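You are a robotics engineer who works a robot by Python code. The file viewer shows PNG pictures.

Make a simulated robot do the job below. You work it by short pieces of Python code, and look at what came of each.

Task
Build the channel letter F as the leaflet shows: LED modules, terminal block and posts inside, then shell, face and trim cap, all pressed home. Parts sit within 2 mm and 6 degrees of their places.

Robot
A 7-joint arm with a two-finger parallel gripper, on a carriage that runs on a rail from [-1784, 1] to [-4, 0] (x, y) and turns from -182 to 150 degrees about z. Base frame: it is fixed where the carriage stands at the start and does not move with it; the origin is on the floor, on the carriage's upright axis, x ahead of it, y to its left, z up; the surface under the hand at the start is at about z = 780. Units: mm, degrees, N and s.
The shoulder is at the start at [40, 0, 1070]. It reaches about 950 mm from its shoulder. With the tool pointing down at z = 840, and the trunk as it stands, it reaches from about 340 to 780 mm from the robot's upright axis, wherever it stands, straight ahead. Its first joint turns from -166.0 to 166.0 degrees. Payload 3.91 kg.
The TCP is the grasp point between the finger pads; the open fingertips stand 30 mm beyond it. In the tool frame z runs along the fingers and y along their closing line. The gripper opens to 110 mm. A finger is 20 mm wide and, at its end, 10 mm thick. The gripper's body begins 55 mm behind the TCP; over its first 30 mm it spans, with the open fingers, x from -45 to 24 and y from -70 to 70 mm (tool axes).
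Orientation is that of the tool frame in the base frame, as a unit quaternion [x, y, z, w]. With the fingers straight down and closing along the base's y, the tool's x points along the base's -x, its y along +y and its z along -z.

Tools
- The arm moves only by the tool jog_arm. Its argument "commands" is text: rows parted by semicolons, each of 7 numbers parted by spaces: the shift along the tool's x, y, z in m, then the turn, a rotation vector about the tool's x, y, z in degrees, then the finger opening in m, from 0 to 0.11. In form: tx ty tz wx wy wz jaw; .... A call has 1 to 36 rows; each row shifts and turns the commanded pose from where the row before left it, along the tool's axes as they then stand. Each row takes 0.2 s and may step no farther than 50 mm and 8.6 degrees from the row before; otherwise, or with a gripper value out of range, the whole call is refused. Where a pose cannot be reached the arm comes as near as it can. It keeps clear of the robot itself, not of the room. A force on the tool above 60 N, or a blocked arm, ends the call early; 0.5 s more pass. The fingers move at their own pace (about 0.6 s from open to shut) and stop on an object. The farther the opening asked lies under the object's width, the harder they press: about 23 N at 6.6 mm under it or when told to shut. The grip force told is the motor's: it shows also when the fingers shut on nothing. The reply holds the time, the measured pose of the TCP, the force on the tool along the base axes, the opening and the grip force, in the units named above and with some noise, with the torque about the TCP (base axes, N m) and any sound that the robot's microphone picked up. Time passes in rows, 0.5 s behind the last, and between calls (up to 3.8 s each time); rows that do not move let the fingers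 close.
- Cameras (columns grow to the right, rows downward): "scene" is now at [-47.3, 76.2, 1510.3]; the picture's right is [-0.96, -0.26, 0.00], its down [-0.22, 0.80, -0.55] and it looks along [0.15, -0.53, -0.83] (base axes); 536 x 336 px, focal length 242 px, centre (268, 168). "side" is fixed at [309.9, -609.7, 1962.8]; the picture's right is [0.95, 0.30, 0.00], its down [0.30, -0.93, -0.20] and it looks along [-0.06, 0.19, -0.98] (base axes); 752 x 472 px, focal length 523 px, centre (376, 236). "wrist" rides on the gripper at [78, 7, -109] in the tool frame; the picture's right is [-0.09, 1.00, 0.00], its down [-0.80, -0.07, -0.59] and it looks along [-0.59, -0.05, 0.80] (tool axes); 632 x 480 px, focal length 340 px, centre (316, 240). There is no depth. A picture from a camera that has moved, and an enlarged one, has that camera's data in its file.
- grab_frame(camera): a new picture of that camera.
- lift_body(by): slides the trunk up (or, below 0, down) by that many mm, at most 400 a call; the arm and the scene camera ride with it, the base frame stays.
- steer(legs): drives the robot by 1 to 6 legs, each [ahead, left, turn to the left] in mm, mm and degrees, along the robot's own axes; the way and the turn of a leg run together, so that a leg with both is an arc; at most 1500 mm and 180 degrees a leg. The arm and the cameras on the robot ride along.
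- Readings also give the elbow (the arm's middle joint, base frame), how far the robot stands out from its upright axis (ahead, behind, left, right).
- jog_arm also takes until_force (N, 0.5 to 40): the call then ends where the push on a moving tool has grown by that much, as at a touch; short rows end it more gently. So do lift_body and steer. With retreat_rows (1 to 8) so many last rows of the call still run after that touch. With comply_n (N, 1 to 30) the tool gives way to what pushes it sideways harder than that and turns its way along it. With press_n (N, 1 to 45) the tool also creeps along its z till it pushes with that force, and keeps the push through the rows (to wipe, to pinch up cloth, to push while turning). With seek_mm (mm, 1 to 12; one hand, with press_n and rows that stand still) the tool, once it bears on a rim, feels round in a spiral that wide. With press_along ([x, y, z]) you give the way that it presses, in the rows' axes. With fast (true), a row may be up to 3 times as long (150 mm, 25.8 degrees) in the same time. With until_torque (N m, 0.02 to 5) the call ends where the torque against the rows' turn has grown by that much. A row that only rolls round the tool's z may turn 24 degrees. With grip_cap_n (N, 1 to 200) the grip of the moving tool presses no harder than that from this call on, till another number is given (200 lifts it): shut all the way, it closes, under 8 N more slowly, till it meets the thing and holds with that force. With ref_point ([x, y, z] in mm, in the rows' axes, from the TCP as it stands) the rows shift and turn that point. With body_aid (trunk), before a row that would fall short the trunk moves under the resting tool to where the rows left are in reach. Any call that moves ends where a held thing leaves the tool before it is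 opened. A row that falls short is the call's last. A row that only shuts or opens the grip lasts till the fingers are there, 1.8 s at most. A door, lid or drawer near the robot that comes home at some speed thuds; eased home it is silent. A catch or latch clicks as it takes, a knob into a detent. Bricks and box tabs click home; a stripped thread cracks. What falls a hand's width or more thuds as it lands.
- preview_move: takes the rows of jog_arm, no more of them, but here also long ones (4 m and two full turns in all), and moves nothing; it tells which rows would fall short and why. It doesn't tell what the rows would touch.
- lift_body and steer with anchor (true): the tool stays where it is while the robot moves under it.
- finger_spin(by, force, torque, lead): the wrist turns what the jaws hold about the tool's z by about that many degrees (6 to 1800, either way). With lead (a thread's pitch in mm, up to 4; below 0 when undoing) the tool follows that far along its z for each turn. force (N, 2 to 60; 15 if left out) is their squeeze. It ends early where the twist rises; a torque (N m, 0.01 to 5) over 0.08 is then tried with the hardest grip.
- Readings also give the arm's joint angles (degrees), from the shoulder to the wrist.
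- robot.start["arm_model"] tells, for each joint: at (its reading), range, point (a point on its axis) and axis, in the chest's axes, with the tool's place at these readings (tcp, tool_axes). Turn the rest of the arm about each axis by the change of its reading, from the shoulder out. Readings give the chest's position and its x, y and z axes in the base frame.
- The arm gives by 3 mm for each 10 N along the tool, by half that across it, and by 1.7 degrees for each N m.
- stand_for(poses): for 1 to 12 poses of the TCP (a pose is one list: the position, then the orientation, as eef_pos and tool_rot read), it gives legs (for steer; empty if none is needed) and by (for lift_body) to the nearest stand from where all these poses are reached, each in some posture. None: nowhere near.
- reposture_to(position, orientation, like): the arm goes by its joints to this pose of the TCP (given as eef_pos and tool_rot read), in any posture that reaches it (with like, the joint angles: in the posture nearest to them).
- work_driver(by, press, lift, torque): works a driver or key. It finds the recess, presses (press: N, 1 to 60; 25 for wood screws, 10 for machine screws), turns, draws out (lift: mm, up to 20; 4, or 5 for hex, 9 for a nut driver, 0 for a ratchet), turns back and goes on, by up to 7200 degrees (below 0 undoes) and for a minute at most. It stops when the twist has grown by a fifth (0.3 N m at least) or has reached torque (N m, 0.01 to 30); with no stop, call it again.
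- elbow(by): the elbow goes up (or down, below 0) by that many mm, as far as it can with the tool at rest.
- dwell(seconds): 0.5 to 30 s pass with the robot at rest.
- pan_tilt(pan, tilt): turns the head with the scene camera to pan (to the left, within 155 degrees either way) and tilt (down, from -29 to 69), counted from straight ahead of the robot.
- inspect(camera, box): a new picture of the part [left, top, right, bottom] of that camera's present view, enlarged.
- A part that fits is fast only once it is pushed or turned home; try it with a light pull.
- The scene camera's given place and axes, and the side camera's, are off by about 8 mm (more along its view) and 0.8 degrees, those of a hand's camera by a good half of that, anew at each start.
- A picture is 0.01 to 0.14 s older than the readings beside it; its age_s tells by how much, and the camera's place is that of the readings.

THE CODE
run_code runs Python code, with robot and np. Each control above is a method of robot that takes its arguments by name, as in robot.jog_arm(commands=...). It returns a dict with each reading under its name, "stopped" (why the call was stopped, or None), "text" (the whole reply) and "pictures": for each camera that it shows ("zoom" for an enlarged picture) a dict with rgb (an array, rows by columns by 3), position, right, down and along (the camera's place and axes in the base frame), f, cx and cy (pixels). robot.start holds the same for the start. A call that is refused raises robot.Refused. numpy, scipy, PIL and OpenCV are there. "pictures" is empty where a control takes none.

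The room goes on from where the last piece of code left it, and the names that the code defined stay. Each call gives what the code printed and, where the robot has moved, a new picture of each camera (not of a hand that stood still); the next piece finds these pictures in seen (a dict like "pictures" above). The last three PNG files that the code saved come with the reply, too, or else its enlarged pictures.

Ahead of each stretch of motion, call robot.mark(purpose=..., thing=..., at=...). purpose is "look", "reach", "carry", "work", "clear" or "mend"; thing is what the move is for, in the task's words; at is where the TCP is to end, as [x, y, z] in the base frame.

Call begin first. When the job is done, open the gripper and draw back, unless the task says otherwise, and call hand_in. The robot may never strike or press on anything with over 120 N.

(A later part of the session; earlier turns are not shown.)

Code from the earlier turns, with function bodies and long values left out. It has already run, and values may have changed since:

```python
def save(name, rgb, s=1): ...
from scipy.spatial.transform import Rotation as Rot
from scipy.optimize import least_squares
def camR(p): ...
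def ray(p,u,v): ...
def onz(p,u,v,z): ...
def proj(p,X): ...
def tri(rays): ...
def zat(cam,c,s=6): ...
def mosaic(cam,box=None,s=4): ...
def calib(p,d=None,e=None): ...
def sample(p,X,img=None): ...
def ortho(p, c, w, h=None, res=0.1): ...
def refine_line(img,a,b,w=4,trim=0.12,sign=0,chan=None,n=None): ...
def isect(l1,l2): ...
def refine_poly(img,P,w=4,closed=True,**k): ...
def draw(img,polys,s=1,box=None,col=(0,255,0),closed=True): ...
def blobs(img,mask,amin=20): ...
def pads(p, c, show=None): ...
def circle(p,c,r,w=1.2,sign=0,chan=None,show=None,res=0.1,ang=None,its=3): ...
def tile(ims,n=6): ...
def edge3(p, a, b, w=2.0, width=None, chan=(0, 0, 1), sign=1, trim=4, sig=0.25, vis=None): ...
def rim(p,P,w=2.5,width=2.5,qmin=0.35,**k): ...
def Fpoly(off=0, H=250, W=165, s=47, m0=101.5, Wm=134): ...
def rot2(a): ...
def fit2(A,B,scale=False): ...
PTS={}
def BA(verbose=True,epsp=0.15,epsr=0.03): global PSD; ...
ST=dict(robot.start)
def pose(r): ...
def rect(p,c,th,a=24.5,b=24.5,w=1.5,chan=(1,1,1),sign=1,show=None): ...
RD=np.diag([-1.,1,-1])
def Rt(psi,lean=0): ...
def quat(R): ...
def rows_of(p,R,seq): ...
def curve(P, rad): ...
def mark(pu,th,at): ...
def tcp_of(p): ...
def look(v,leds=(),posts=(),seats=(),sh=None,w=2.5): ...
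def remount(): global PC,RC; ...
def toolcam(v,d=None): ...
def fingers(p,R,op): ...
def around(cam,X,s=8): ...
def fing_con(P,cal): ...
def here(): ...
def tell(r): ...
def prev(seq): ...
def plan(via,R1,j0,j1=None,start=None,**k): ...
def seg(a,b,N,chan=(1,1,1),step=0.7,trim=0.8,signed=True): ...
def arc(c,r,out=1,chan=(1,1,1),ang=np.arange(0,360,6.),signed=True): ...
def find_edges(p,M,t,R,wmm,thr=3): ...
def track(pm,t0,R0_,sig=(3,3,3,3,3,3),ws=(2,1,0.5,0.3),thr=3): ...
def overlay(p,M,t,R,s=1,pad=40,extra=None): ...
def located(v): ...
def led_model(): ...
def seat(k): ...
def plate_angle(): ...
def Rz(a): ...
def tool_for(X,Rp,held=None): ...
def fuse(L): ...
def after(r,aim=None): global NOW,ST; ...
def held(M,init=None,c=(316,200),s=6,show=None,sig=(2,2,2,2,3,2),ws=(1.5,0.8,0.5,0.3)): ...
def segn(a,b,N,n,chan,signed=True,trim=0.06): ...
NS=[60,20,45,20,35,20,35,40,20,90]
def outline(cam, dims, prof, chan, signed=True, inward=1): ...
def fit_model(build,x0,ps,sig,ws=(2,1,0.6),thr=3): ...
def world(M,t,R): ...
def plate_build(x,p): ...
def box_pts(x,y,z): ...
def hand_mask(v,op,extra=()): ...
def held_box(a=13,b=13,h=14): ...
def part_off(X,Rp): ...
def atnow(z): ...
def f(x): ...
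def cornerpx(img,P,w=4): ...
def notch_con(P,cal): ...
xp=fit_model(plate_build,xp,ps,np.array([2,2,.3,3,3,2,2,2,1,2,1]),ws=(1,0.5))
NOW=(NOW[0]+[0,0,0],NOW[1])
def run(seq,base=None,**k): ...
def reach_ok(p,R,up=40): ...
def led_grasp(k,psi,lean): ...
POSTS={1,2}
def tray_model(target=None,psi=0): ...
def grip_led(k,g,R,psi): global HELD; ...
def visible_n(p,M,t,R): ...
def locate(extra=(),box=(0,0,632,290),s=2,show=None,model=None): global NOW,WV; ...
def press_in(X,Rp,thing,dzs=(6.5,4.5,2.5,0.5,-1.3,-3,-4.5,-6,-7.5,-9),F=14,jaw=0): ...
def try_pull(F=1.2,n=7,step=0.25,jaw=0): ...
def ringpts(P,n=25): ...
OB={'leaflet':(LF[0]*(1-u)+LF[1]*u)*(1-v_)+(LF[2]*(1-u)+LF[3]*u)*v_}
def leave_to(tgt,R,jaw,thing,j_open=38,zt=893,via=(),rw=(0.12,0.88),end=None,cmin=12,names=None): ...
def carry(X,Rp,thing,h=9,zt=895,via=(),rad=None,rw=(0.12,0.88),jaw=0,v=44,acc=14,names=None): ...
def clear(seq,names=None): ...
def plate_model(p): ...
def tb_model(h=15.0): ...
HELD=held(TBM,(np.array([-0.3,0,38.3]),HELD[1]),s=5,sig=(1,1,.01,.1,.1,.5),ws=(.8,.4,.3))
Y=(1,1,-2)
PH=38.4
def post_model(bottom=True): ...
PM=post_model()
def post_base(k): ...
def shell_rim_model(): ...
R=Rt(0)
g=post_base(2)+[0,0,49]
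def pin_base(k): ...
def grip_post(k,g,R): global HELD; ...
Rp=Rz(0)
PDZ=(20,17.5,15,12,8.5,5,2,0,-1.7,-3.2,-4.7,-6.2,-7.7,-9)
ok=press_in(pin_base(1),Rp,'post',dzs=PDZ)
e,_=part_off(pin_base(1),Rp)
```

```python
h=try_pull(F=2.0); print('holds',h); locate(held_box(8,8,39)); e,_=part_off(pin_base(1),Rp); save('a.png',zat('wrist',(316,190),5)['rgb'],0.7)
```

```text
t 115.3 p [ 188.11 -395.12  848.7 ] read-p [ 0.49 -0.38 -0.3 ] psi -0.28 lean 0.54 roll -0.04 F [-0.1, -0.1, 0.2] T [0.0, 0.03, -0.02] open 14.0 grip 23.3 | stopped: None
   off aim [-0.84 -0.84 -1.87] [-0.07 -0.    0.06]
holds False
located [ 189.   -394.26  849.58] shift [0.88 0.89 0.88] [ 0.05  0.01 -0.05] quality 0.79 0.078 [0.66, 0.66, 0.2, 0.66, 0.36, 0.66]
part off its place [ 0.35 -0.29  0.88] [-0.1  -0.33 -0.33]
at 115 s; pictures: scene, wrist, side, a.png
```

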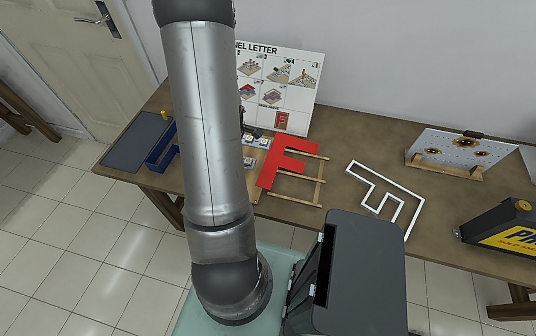

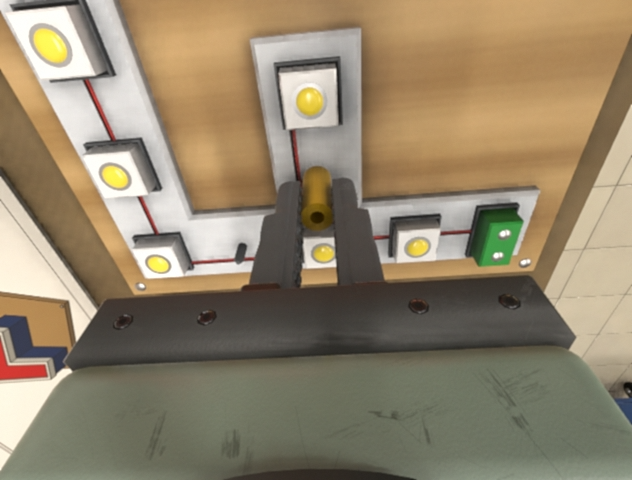

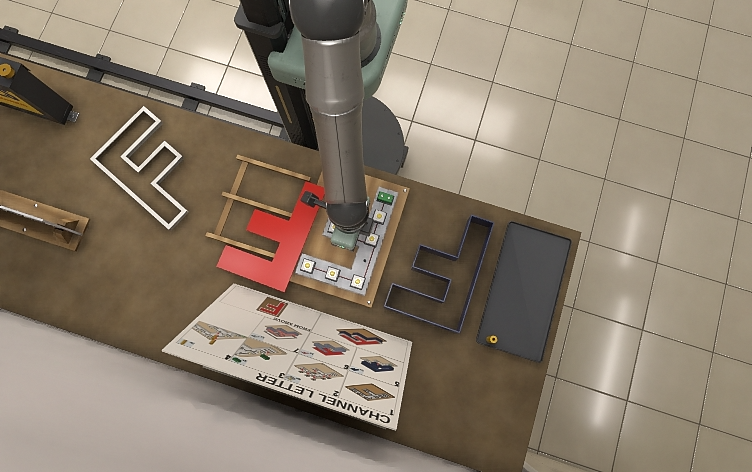

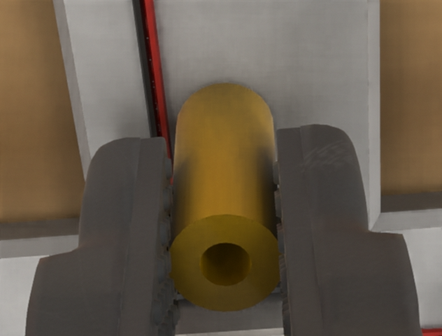

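```python
ok=press_in(pin_base(1),Rp,'post',dzs=(-1,-3,-5,-7,-8.5,-10,-11.5,-13,-14.5,-16),F=30); locate(held_box(8,8,39)); e,_=part_off(pin_base(1),Rp)
H=held(PM,s=5,sig=(1,1,2,.5,1,.01),ws=(1.5,.8,.4,.3)); print(NOW[0]+NOW[1]@H[0]-pin_base(1))
save('a.png',zat('wrist',(316,180),8)['rgb'],1.2)
```

```text
t 117.5 p [ 189.69 -395.    843.19] read-p [-0.29  0.2   0.01] psi 0.14 lean 0.57 roll -0.09 F [-0.1, 4.0, 27.4] T [0.14, 0.05, -0.02] open 14.1 grip 22.6 | stopped: None
   off aim [ 0.77 -0.94 10.49] [-0.2  -0.36  0.14]
located [ 189.25 -394.26  843.48] shift [-0.42  0.76  0.29] [ 0.04 -0.04 -0.02] quality 0.80 0.072 [0.66, 0.66, 0.22, 0.33, 0.66, 0.66]
part off its place [ 0.67 -0.33 -5.22] [-0.16 -0.41  0.12]
held [ 1.31  0.31 49.27] change [-0.32  0.34 -0.5  -0.06 -0.31 -0.  ] (0.11, 0.097)
[ 0.35  0.   -5.73]
at 118 s; pictures: scene, wrist, side, a.png
```

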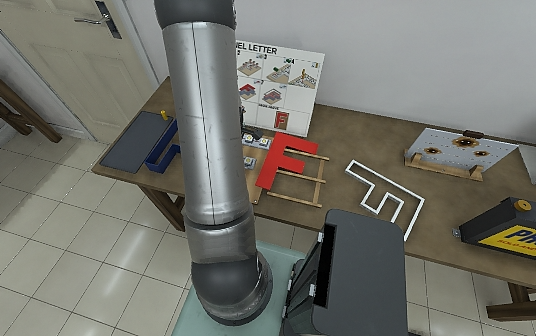

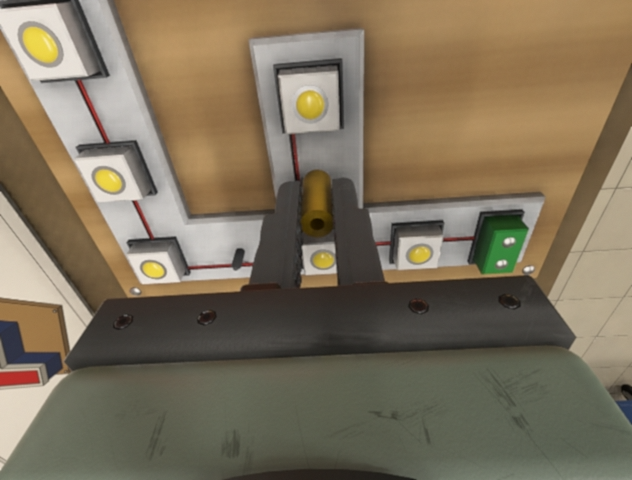

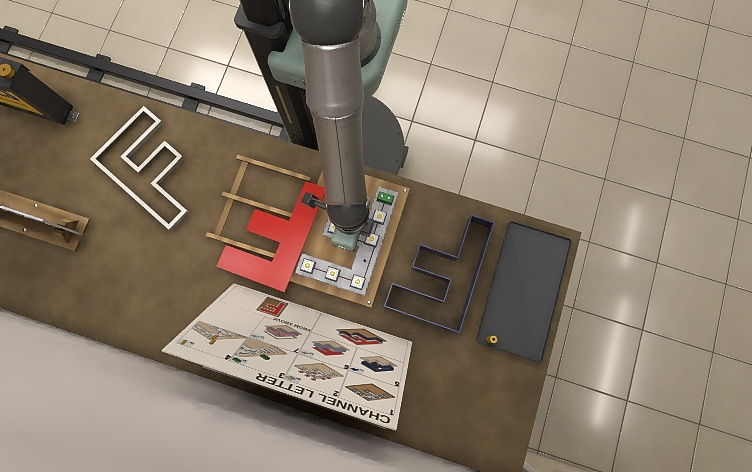

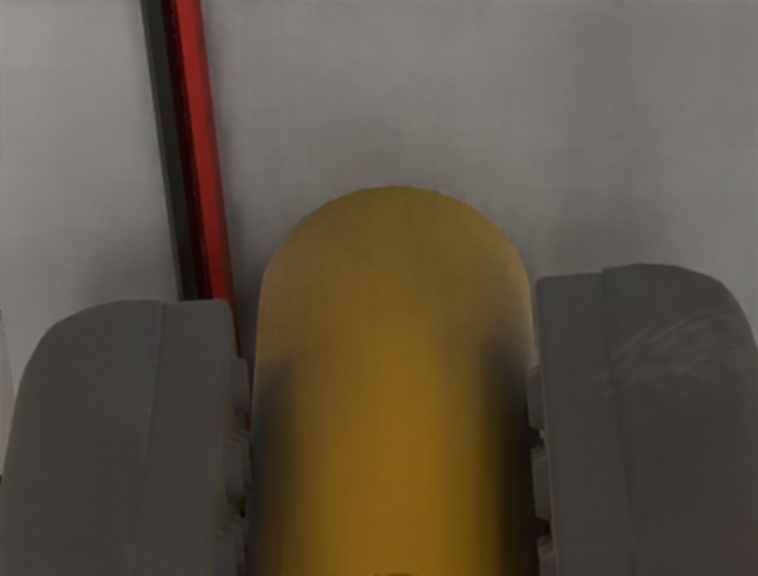

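```python
tgt,R=tool_for(pin_base(1),Rp); CMD=(tgt+[0,0,-16],R)
HELD=held(PM,(np.array([1.3,0,43.6]),HELD[1]),s=5,sig=(1,1,2,.5,1,.01),ws=(1.5,.8,.4,.3)); part_off(pin_base(1),Rp)
z0=NOW[0][2]; q=np.r_[NOW[0][:2],z0]
r=run([(q+[0,0,dz],R,0) for dz in (-6,-2.5,-0.6)],base=CMD); locate(held_box(8,8,39)); part_off(pin_base(1),Rp)
h=try_pull(F=2.5,n=8); print('holds',h); locate(held_box(8,8,39)); e,_=part_off(pin_base(1),Rp); save('a.png',zat('wrist',(316,190),5)['rgb'],0.7)
```

```text
held [ 1.29  0.09 43.69] change [ 0.01  0.09 -0.09  0.2   0.67 -0.  ] (0.94, 0.016)
part off its place [ 0.31 -0.21 -0.15] [0.04 0.26 0.11]
t 118.3 p [ 189.46 -394.67  843.1 ] read-p [-0.06 -0.23  0.2 ] psi 0.09 lean 0.35 roll 0.03 F [-0.4, 0.3, -0.5] T [0.02, -0.01, -0.04] open 14.0 grip 23.0 | stopped: None
   off aim [ 0.42 -0.83  0.44] [-0.16 -0.29  0.17]
located [ 189.28 -394.31  843.51] shift [-0.05  0.35  0.42] [-0.01 -0.22  0.09] quality 0.80 0.076 [0.66, 0.66, 0.66, 0.66, 0.66, 0.65]
part off its place [ 0.3  -0.22 -0.12] [0.1  0.3  0.18]
t 120.1 p [ 189.15 -394.92  845.4 ] read-p [-1.65 -0.18  0.5 ] psi 0.18 lean 0.56 roll -0.00 F [-0.2, -0.4, 0.2] T [0.0, 0.0, -0.02] open 14.0 grip 22.7 | stopped: None
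   off aim [-0.26 -1.21 -0.22] [-0.04  0.02 -0.  ]
holds False
located [ 189.26 -394.32  844.8 ] shift [ 0.11  0.61 -0.6 ] [0.02 0.   0.  ] quality 0.80 0.075 [0.65, 0.65, 0.2, 0.29, 0.66, 0.65]
part off its place [ 0.28 -0.22  1.17] [0.1  0.31 0.18]
at 120 s; pictures: scene, wrist, side, a.png
```

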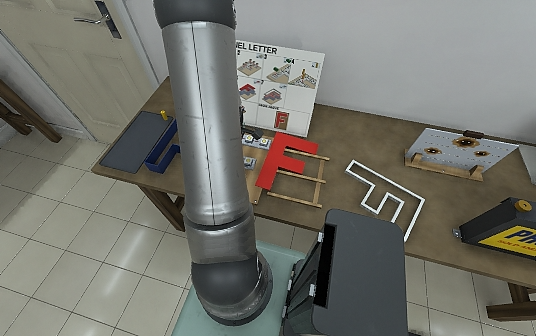

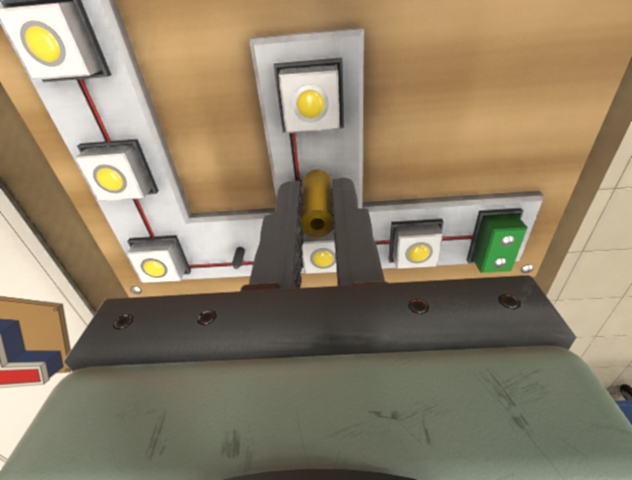

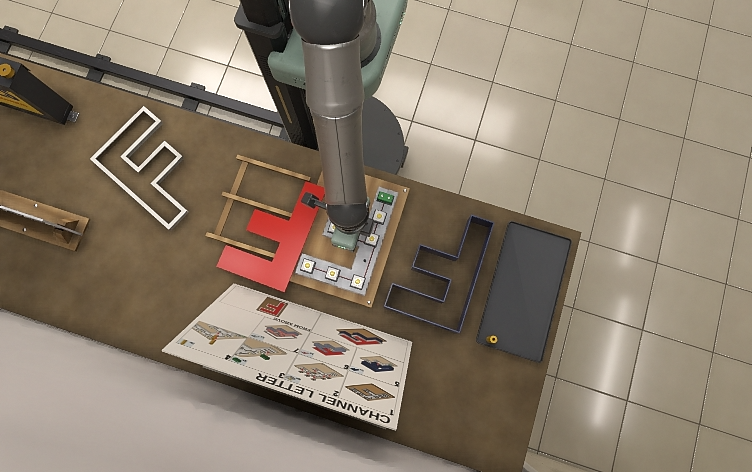

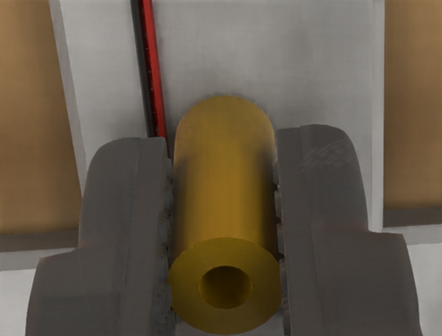

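```python
p,R=NOW
r=run([(p+[0,0,dz],R,0) for dz in (-1.5,-2.8,-4,-5)],until_force=5)
OB['postA']=np.concatenate([arc(pin_base(1)+[0,0,PH-d],7.6)[:,:3] for d in (0,10,20,30)])
R=Rt(0); g=post_base(1)+[0,0,49]
r=leave_to(g+[0,0,30],R,34,'post',j_open=34,end=g,names=['leaflet','shell'],zt=908)
q=locate(model=lambda p:np.r_[world(PM,post_base(1),np.eye(3)),shell_rim_model()],show='a.png'); print(NOW[0]-g,r['joint angles'])
```

```text
t 121.3 p [ 189.5  -394.72  843.69] read-p [ 0.3   0.12 -0.49] psi 0.12 lean 0.52 roll -0.01 F [-0.4, -0.5, 0.3] T [0.01, 0.02, -0.03] open 14.0 grip 22.8 | stopped: stopped in row 4: the force on the tool changed by as much as was asked; the commanded pose now lies on the row's line, as far along as the tool got
   > stopped in row 4: the force on the tool changed by as much as was asked; the commanded pose now lies on the row's line, as far along as the tool got
   off aim [ 0.24 -0.4   3.89] [-0.02  0.05 -0.06]
clearance {'leaflet': (115.1, 9), 'shell': (47.8, 7)}
15 rows: every row is in reach
t 125.0 p [ 546.75 -524.04  859.48] read-p [-0.25  0.44 -0.28] psi 0.12 lean -0.42 roll 0.06 F [-0.3, 0.2, 0.0] T [0.0, 0.0, -0.02] open 33.5 grip 0.1 | stopped: None
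   off aim [-0.12  0.85 -3.42] [0.06 0.42 0.12]
located [ 546.43 -523.96  859.34] shift [-0.22  0.07 -0.15] [-0.01 -0.16  0.03] quality 0.83 0.035 [0.26, 0.26, 0.26, 0.06, 0.26, 0.16]
[-0.44  0.92 26.44] [46.0, 74.0, 0.2, 33.7, -0.5, 72.6, -45.9]
at 125 s; pictures: scene, wrist, side, a.png
```

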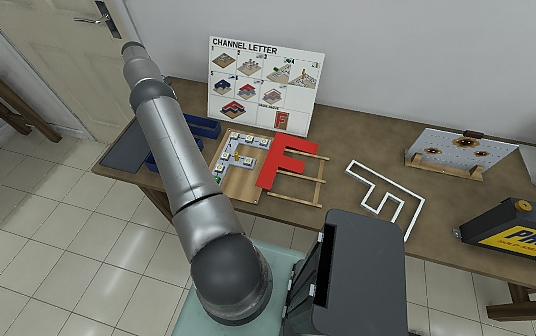

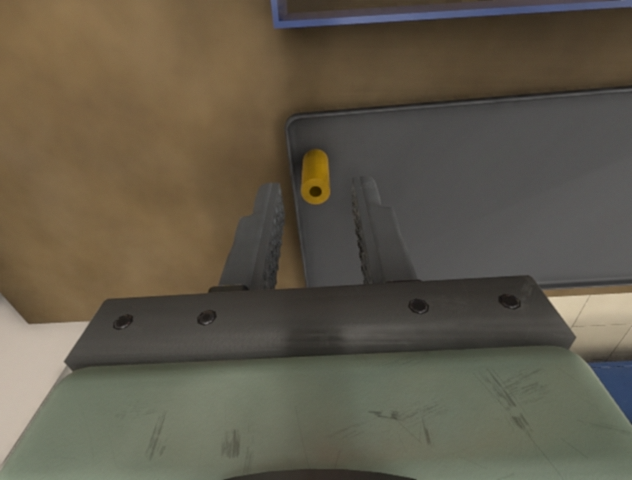

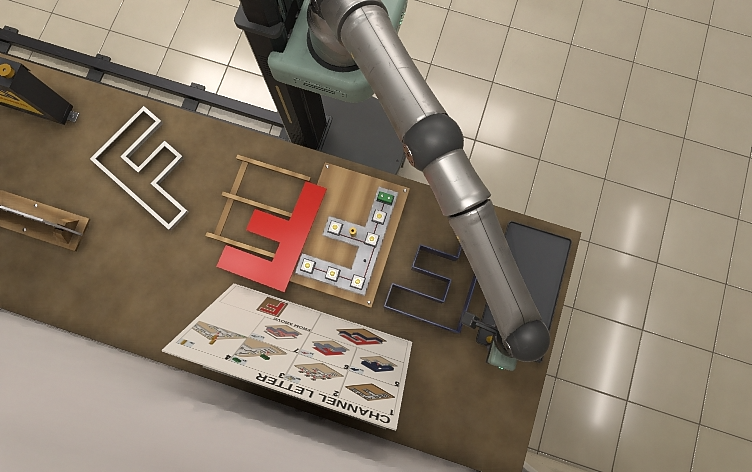

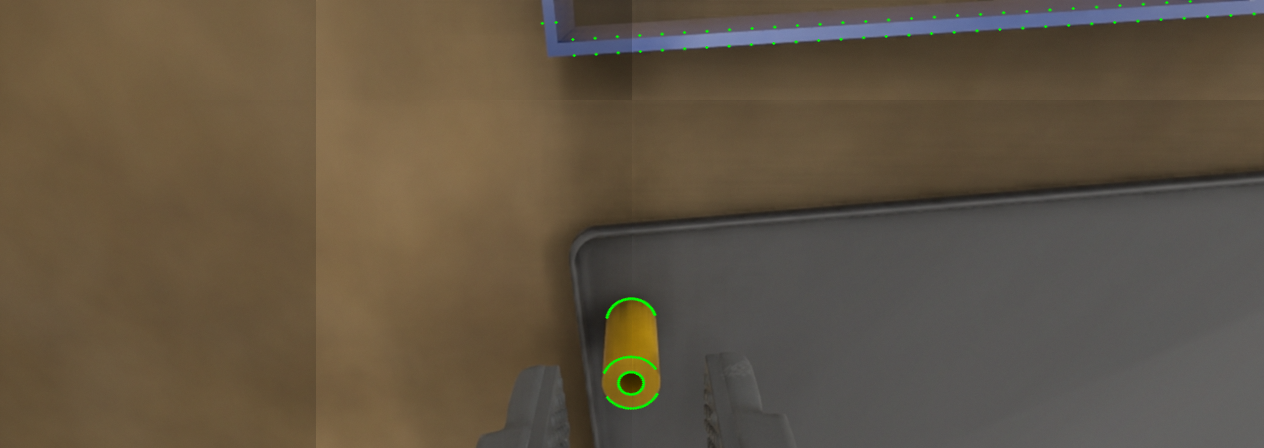

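```python
grip_post(1,g,R)
Rp=Rz(0); r=carry(pin_base(2),Rp,'post',h=22,zt=910,rad=[(33,60),(40,28)])
locate(held_box(8,8,39),show='a.png'); H=held(PM,s=5,sig=(1,1,.3,.5,1,.01),ws=(.8,.4,.3)); part_off(pin_base(2),Rp)
```

```text
t 126.6 p [ 547.6  -526.65  833.59] read-p [-0.6   0.95 -0.69] psi 0.18 lean -0.34 roll 0.04 F [0.0, -0.2, 0.1] T [0.01, -0.03, -0.02] open 13.5 grip 22.6 | stopped: None
   off aim [ 0.73 -1.77  0.69] [0.04 0.34 0.18]
held [-0.2  -0.07 49.85] change [ 0.63 -0.07 -0.16 -0.21  0.26 -0.  ] (0.96, 0.024)
bottom z 783.7345445290068
clearance {'leaflet': (106.3, 5), 'shell': (49.8, 8), 'postA': (39.9, 12)}
13 rows: every row is in reach
t 129.5 p [ 231.63 -441.95  869.62] read-p [-0.33  0.15  0.08] psi -0.28 lean -0.03 roll 0.14 F [0.4, -0.2, -0.1] T [0.01, 0.0, 0.03] open 13.5 grip 23.0 | stopped: None
   off aim [-0.28  3.11 -2.16] [-0.12 -0.05 -0.28]
located [ 231.57 -441.11  870.14] shift [0.07 0.91 0.52] [ 0.11 -0.22 -0.05] quality 0.73 0.068 [0.47, 0.47, 0.22, 0.21, 0.46, 0.47]
held [-0.25 -0.1  49.93] change [ 0.04 -0.03 -0.07  0.01 -0.01  0.  ] (0.95, 0.024)
part off its place [-0.1   3.94 20.36] [-0.   -0.27 -0.33]
at 130 s; pictures: scene, wrist, side, b.png, a.png
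```

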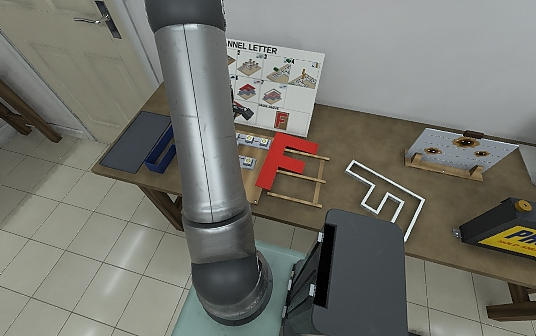

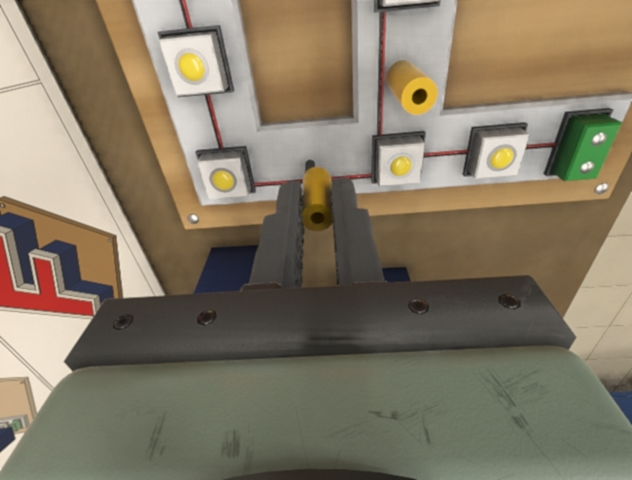

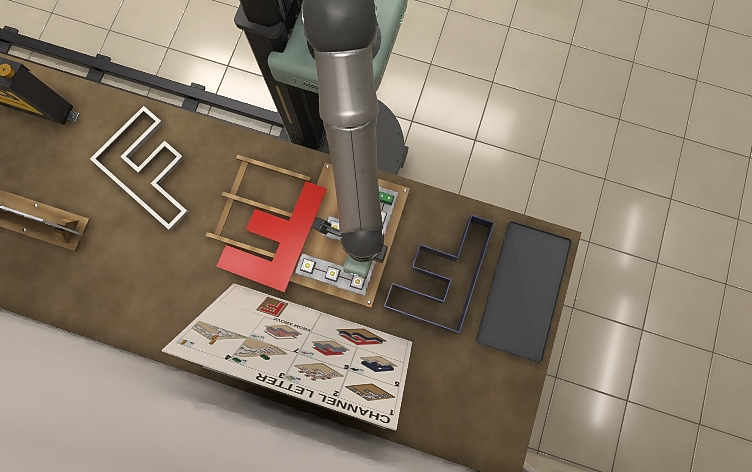

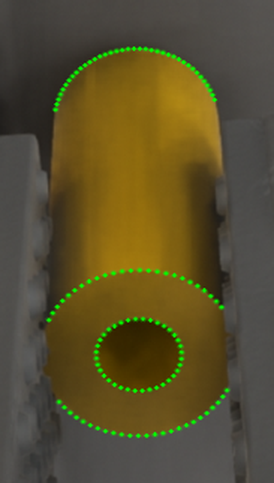

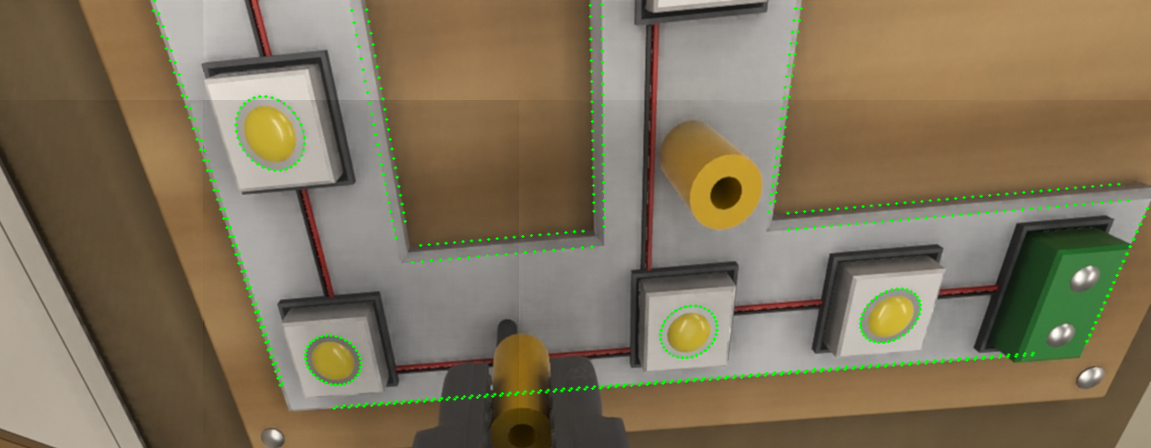

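```python
ok=press_in(pin_base(2),Rp,'post',dzs=(19.5,18.3,16.8,14.5,11.5,8,4.5,1.5,-0.5,-2.2,-3.8,-5.4,-7,-8.5,-10),F=16); locate(held_box(8,8,39)); e,_=part_off(pin_base(2),Rp)
H=held(PM,s=5,sig=(1,1,1,.5,1,.01),ws=(.8,.4,.3)); WP2=WV
DIM=np.array(xp[3:8]); print(DIM)
for nm in ('shell','cap','face'):
    B=np.array([PTS[f'{nm}{i}'] for i in range(10)]); t_,th,k=fit2(Fpoly(2,*DIM),B[:,:2])
    f=lambda x:(np.c_[Fpoly(x[6],*DIM),np.zeros(10)]@(Rz(x[5])@Rot.from_euler('xy',x[3:5],degrees=True).as_matrix()).T+x[:3]-B).ravel()
    s=least_squares(f,[*t_,B[0,2],0,0,th,2]); print(nm,s.x,np.abs(s.fun).max()); globals()['X'+nm]=s.x
P=Fpoly(1.6,*DIM); Q=np.roll(P,-1,0); L=np.linalg.norm(Q-P,axis=1); print('rim centroid',((P+Q)/2*L[:,None]).sum(0)/L.sum())
P=Fpoly(2.4,*DIM); Q=np.roll(P,-1,0); cr=P[:,0]*Q[:,1]-P[:,1]*Q[:,0]; print('area centroid',((P+Q)*cr[:,None]).sum(0)/3/cr.sum())
```

```text
t 132.9 p [ 232.32 -446.79  849.35] read-p [-0.02  0.69  0.95] psi 0.10 lean -0.02 roll 0.28 F [-1.1, 3.0, 0.6] T [0.07, 0.0, 0.01] open 13.5 grip 23.3 | stopped: stopped in row 14: the force on the tool changed by as much as was asked; the commanded pose now lies on the row's line, as far along as the tool got
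   > stopped in row 14: the force on the tool changed by as much as was asked; the commanded pose now lies on the row's line, as far along as the tool got
   off aim [ 0.41 -1.73  9.57] [ 0.03 -0.06  0.1 ]
located [ 231.72 -445.72  850.05] shift [-0.54  1.11  0.7 ] [ 0.06 -0.1   0.06] quality 0.72 0.081 [0.43, 0.43, 0.21, 0.2, 0.43, 0.43]
part off its place [-0.05 -0.57  0.26] [ 0.1  -0.16  0.16]
held [-0.28  0.06 50.15] change [ 0.07  0.13 -0.3   0.29  0.26 -0.  ] (0.96, 0.024)
[249.7  164.78  47.95 100.84 134.78]
shell [ 470.66 -531.8   830.11    0.      0.     -1.59    1.59] 0.03967454188438069
cap [-449.43 -406.92  794.31   -0.      0.   -112.85    5.36] 0.10462552675716097
face [  81.16 -562.54  799.73    0.08   -4.83   -2.86    2.47] 0.1329781949033304
rim centroid [-65.36 101.63]
area centroid [-58.82  99.12]
at 133 s; pictures: scene, wrist, side, 671_zoom.png, 672_zoom.png, 673_zoom.png
```

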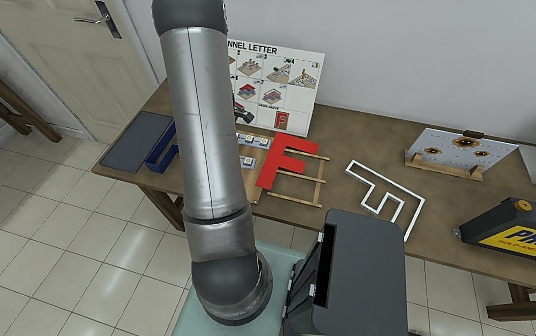

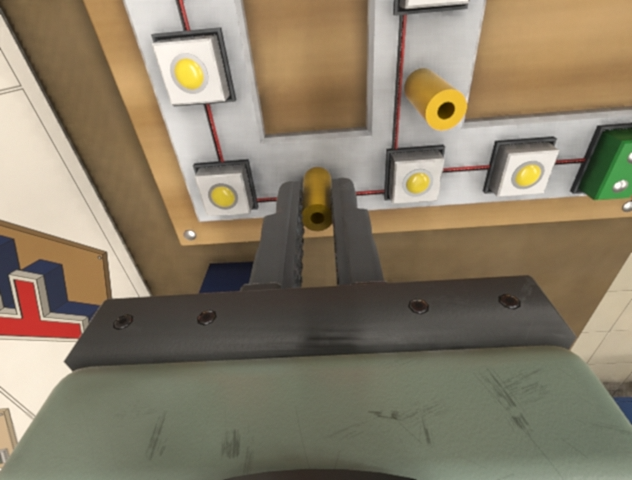

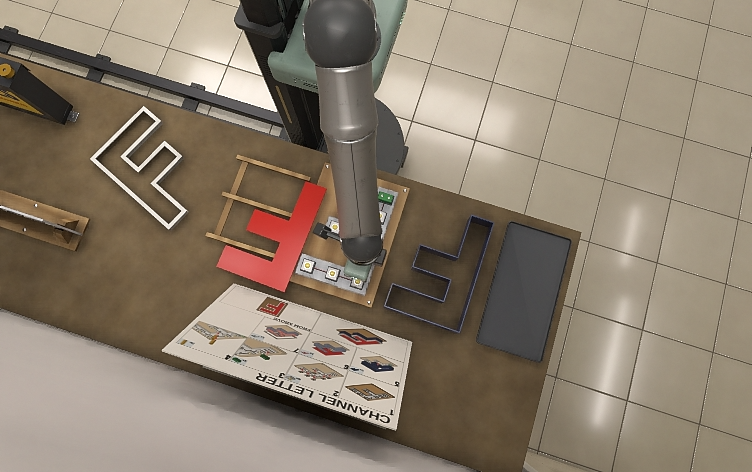

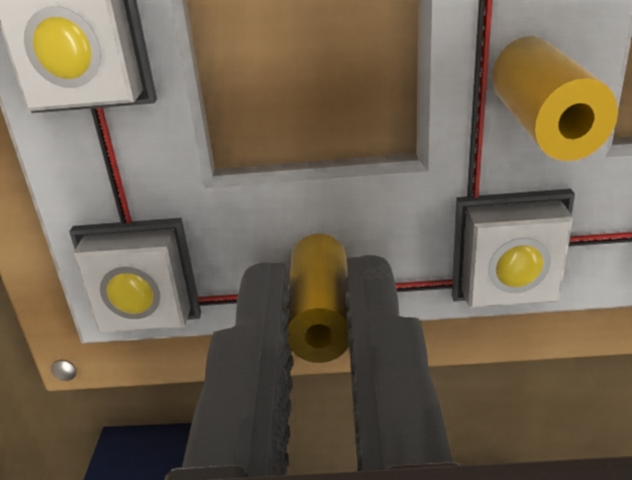

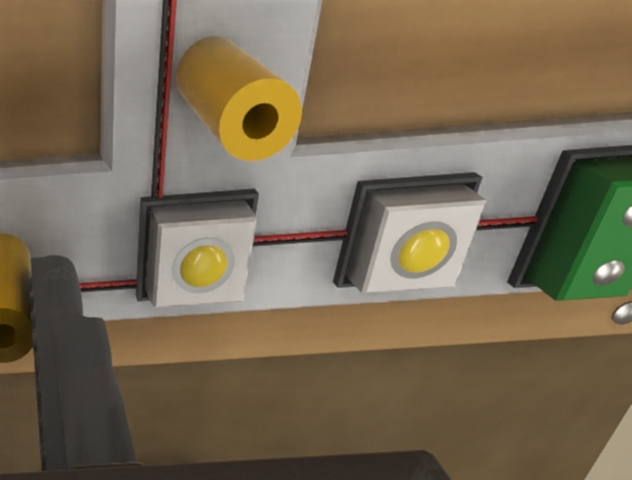

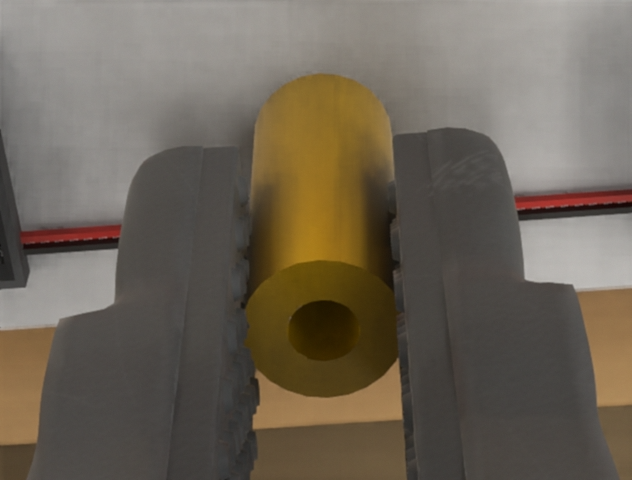

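```python
LO=np.r_[xp[:2],seat('E')[2]-xp[9]]; LR=Rz(xp[2]); print(LO)
a,b=[(PTS[f'face{i}']-LO)@LR for i in (0,9)]
print('face edge x at shell corners',[np.interp(y,[a[1],b[1]],[a[0],b[0]]) for y in (-2.85,50.8)],'shell end',-DIM[1]-2.85,a,b)
SO=np.r_[Xshell[:2],Xshell[2]-50]; SR=Rz(Xshell[5])
OB['postB']=np.concatenate([arc(pin_base(2)+[0,0,PH-d],7.6)[:,:3] for d in (0,10,20,30)])
GY=DIM[3]+DIM[2]/2
g=SO+SR@[-69,GY,50-20+30]; R=Rt(Xshell[5])
r=leave_to(g+[0,0,34],R,70,'shell',j_open=34,end=g,names=['leaflet','shell'],zt=905)
q=locate(model=lambda p:shell_rim_model(),show='a.png'); print(NOW[0]-g,r['joint angles'])
z=around('side',(95,-470,800),10); L=[proj(calib(z),LO+np.c_[Fpoly(2.85,*DIM),np.full(10,8)]@LR.T)]; save('b.png',draw(z['rgb'],L,1.5))
```

```text
[ 255.67 -518.94  792.06]
face edge x at shell corners [np.float64(-169.98022165736725), np.float64(-167.4763322242158)] shell end -167.63195006278752 [-172.03  -46.72    7.96] [-160.16  207.6     8.18]
clearance {'leaflet': (113.9, 0), 'shell': (16.9, 9)}
10 rows: every row is in reach
t 135.6 p [ 405.72 -406.53  871.99] read-p [-0.52 -0.87  0.71] psi -1.81 lean -0.16 roll 0.18 F [-0.1, -0.3, -0.5] T [0.01, 0.02, 0.01] open 70.0 grip 0.1 | stopped: None
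   off aim [ 0.57 -1.41 -2.12] [ 0.18  0.16 -0.22]
located [ 405.37 -405.59  872.69] shift [-0.32  0.94  0.7 ] [ 0.01 -0.06 -0.03] quality 0.68 0.078 [0.39, 0.39, 0.21, 0.18, 0.39, 0.38]
[ 0.22 -0.47 32.58] [47.8, 42.3, -0.2, 97.0, 0.1, 40.9, -46.3]
at 136 s; pictures: scene, wrist, side, a.png, b.png
```

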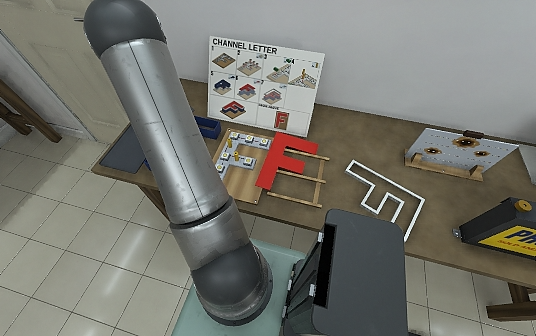

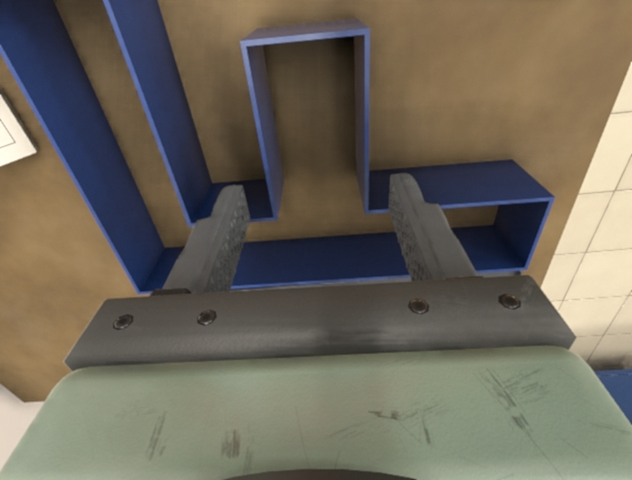

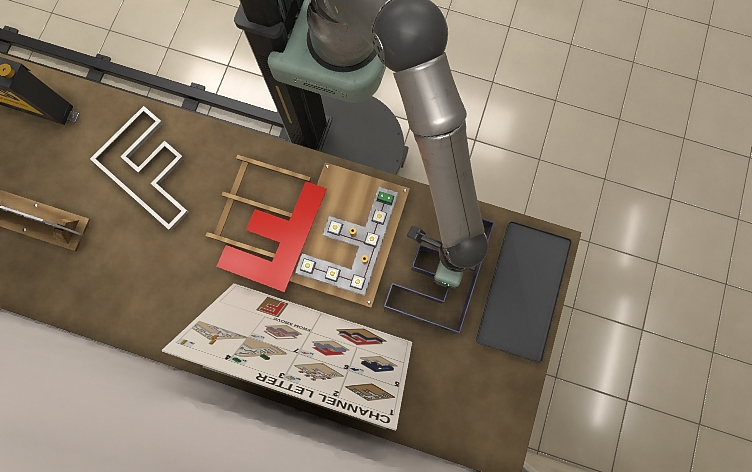

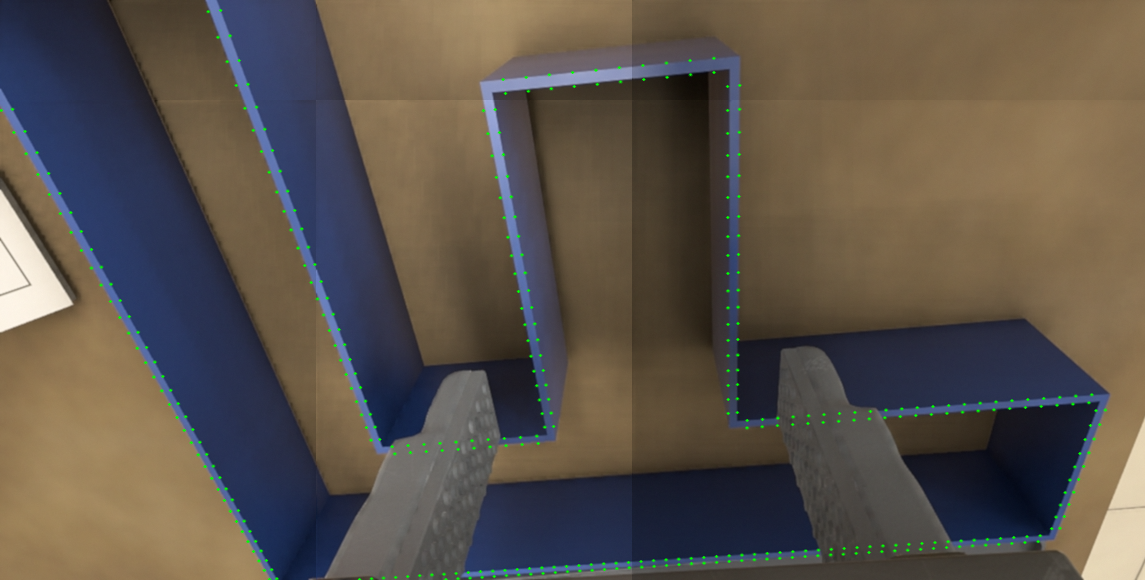

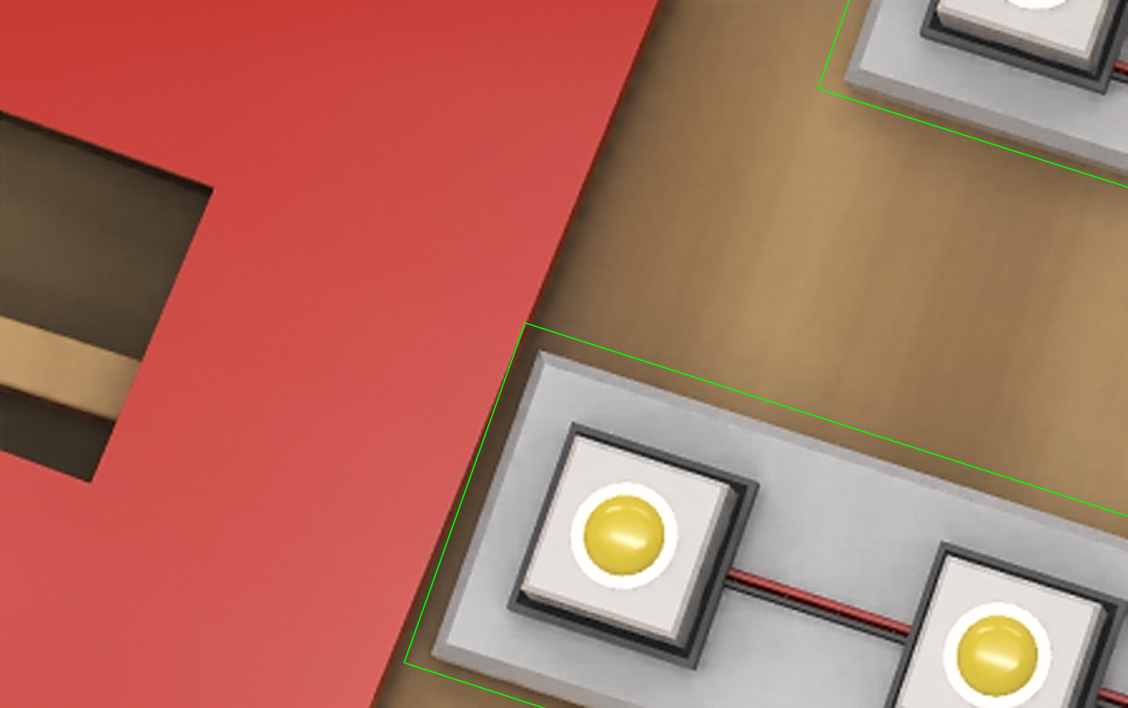

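```python
def band(o0,o1,z,chan,step=3):
    out=[]
    for o,sg in ((o0,1),(o1,-1)):
        P=np.c_[Fpoly(o,*DIM),np.full(10,z)]
        for i in range(10):
            a,b=P[i],P[(i+1)%10]; t=(b-a)/np.linalg.norm(b-a); n=np.array([-t[1],t[0],0])
            out.append(seg(a,b,sg*n,chan,step=step,trim=3))
    return np.concatenate(out)
SHM=band(0.35,2.85,50,(0,0,3))
seq=plan([g],R,70,v=16,acc=8)+[(g,R,0)]; r=run(seq); OB.pop('shell')
def held_big(M,init,sig=(1.5,1.5,1,.3,.3,.5),ws=(2.5,1.2,.6,.4),show=None):
    v=mosaic('wrist',(0,0,632,340),2); v['mask']=hand_mask(v,ST['opening']); v['blur']=1.2; tc=toolcam(v)
    t,R,x,q=track([(tc,M)],*init,sig=sig,ws=ws); print('held',t,'change',x,'quality %.2f'%(q[0]*len(M)/visible_n(tc,M,t,R)),q[1])
    if show: save(show,overlay(tc,M,t,R,1))
    return t,R
# part frames for the big parts sit under the grasp point
GP=np.array([-69,GY,0]); SHM=world(SHM,-GP,np.eye(3))
HELD=held_big(SHM,(NOW[1].T@(SO+SR@GP-NOW[0]),NOW[1].T@SR),show='a.png')
print(Rot.from_matrix(RD.T@HELD[1]).as_rotvec(degrees=True)); part_off(SO+SR@GP,SR)
```

```text
t 137.7 p [ 405.47 -405.54  840.19] read-p [ 0.53 -0.16  0.21] psi -1.41 lean -0.02 roll -0.14 F [0.5, -0.1, -0.7] T [0.15, 0.11, 0.03] open 52.6 grip 23.6 | stopped: None
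   off aim [ 0.65 -0.84  0.16] [-0.28  0.04  0.36]
held [ 0.13  0.07 60.26] change [ 0.19 -0.49 -0.18  0.11  0.12 -0.12] quality 0.60 0.067
[ 0.25  0.11 -0.3 ]
part off its place [ 0.17 -0.5  -0.18] [ 0.11  0.12 -0.12]
at 138 s; pictures: scene, wrist, side, a.png
```

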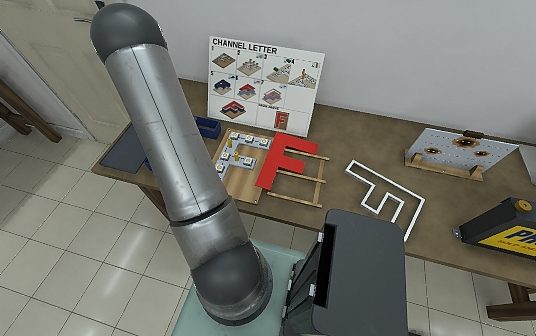

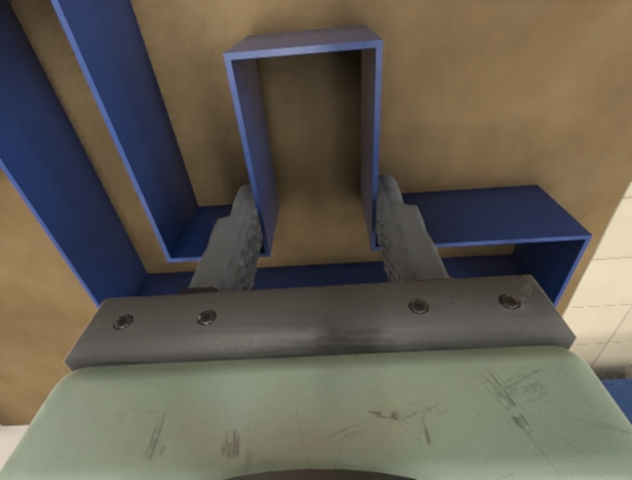

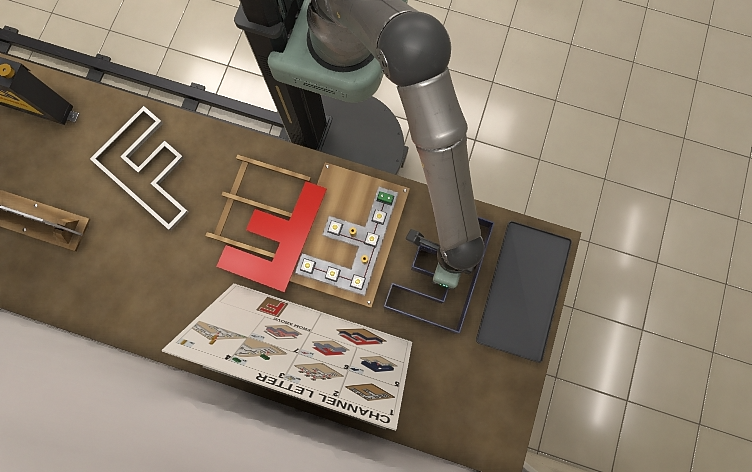

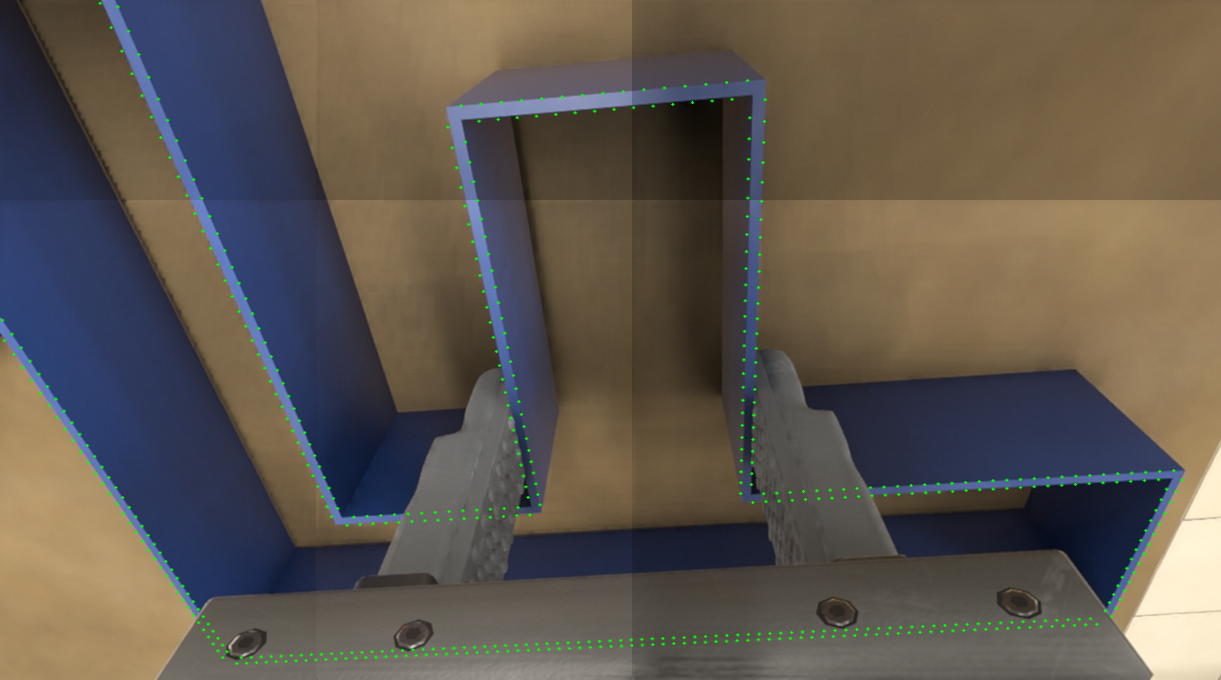

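```python
v=mosaic('wrist',(0,0,632,300),3); v['mask']=hand_mask(v,ST['opening']); v['blur']=1.3; tc=toolcam(v)
def bandn(o0,o1,z,chan):
    out=[]
    for o,sg in ((o0,1),(o1,-1)):
        P=np.c_[Fpoly(o,*DIM),np.full(10,z)]-GP
        for i in range(10):
            a,b=P[i],P[(i+1)%10]; t=(b-a)/np.linalg.norm(b-a); n=np.array([-t[1],t[0],0])
            out.append(segn(a,b,sg*n,NS[i],chan))
    return np.concatenate(out)
def bld(x,p):
    R=HELD[1]@Rot.from_rotvec(x[3:6],degrees=True).as_matrix()
    return world(np.r_[bandn(x[6],x[7],50,(0,0,3)),bandn(x[6],x[7],x[8],(-2,0,2))],HELD[0]+HELD[1]@x[:3],R)
x=fit_model(bld,[0,0,0,0,0,0,0.5,2.7,0],[tc],np.array([1,1,1,.3,.3,.3,.5,.5,1]),ws=(0.8,0.5,0.4),thr=10); print(x)
SHM=np.r_[bandn(x[6],x[7],50,(0,0,3)),bandn(x[6],x[7],x[8],(-2,0,2))]; SHT=bandn(x[6],x[7],50,(0,0,3)); SOFF=x[6:8]
HELD=(HELD[0]+HELD[1]@x[:3],HELD[1]@Rot.from_rotvec(x[3:6],degrees=True).as_matrix()); part_off(SO+SR@GP,SR)
SX=LO+LR@GP
r=carry(SX+[0.5,-1.5,0],LR,'shell',h=54,zt=918,rad=[(22,50),(40,8)],v=36,acc=11,names=['leaflet'])
```

```text
fit [(0.28, 0.029)]
[-0.18  0.11 -0.   -0.03 -0.01 -0.06  0.54  2.65  0.2 ]
part off its place [ 0.   -0.38 -0.18] [ 0.08  0.11 -0.18]
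clearance {'leaflet': (143.4, 0)}
11 rows: every row is in reach
t 140.3 p [ 188.03 -394.85  905.89] read-p [-0.13  1.25 -0.29] psi 0.01 lean 0.11 roll -0.29 F [-0.1, 1.0, -1.3] T [0.0, -0.01, 0.0] open 52.6 grip 22.8 | stopped: None
   off aim [ 0.57  1.04 -0.87] [-0.14 -0.03 -0.37]
at 140 s; pictures: scene, wrist, side, 701_zoom.png, 702_zoom.png, 703_zoom.png
```

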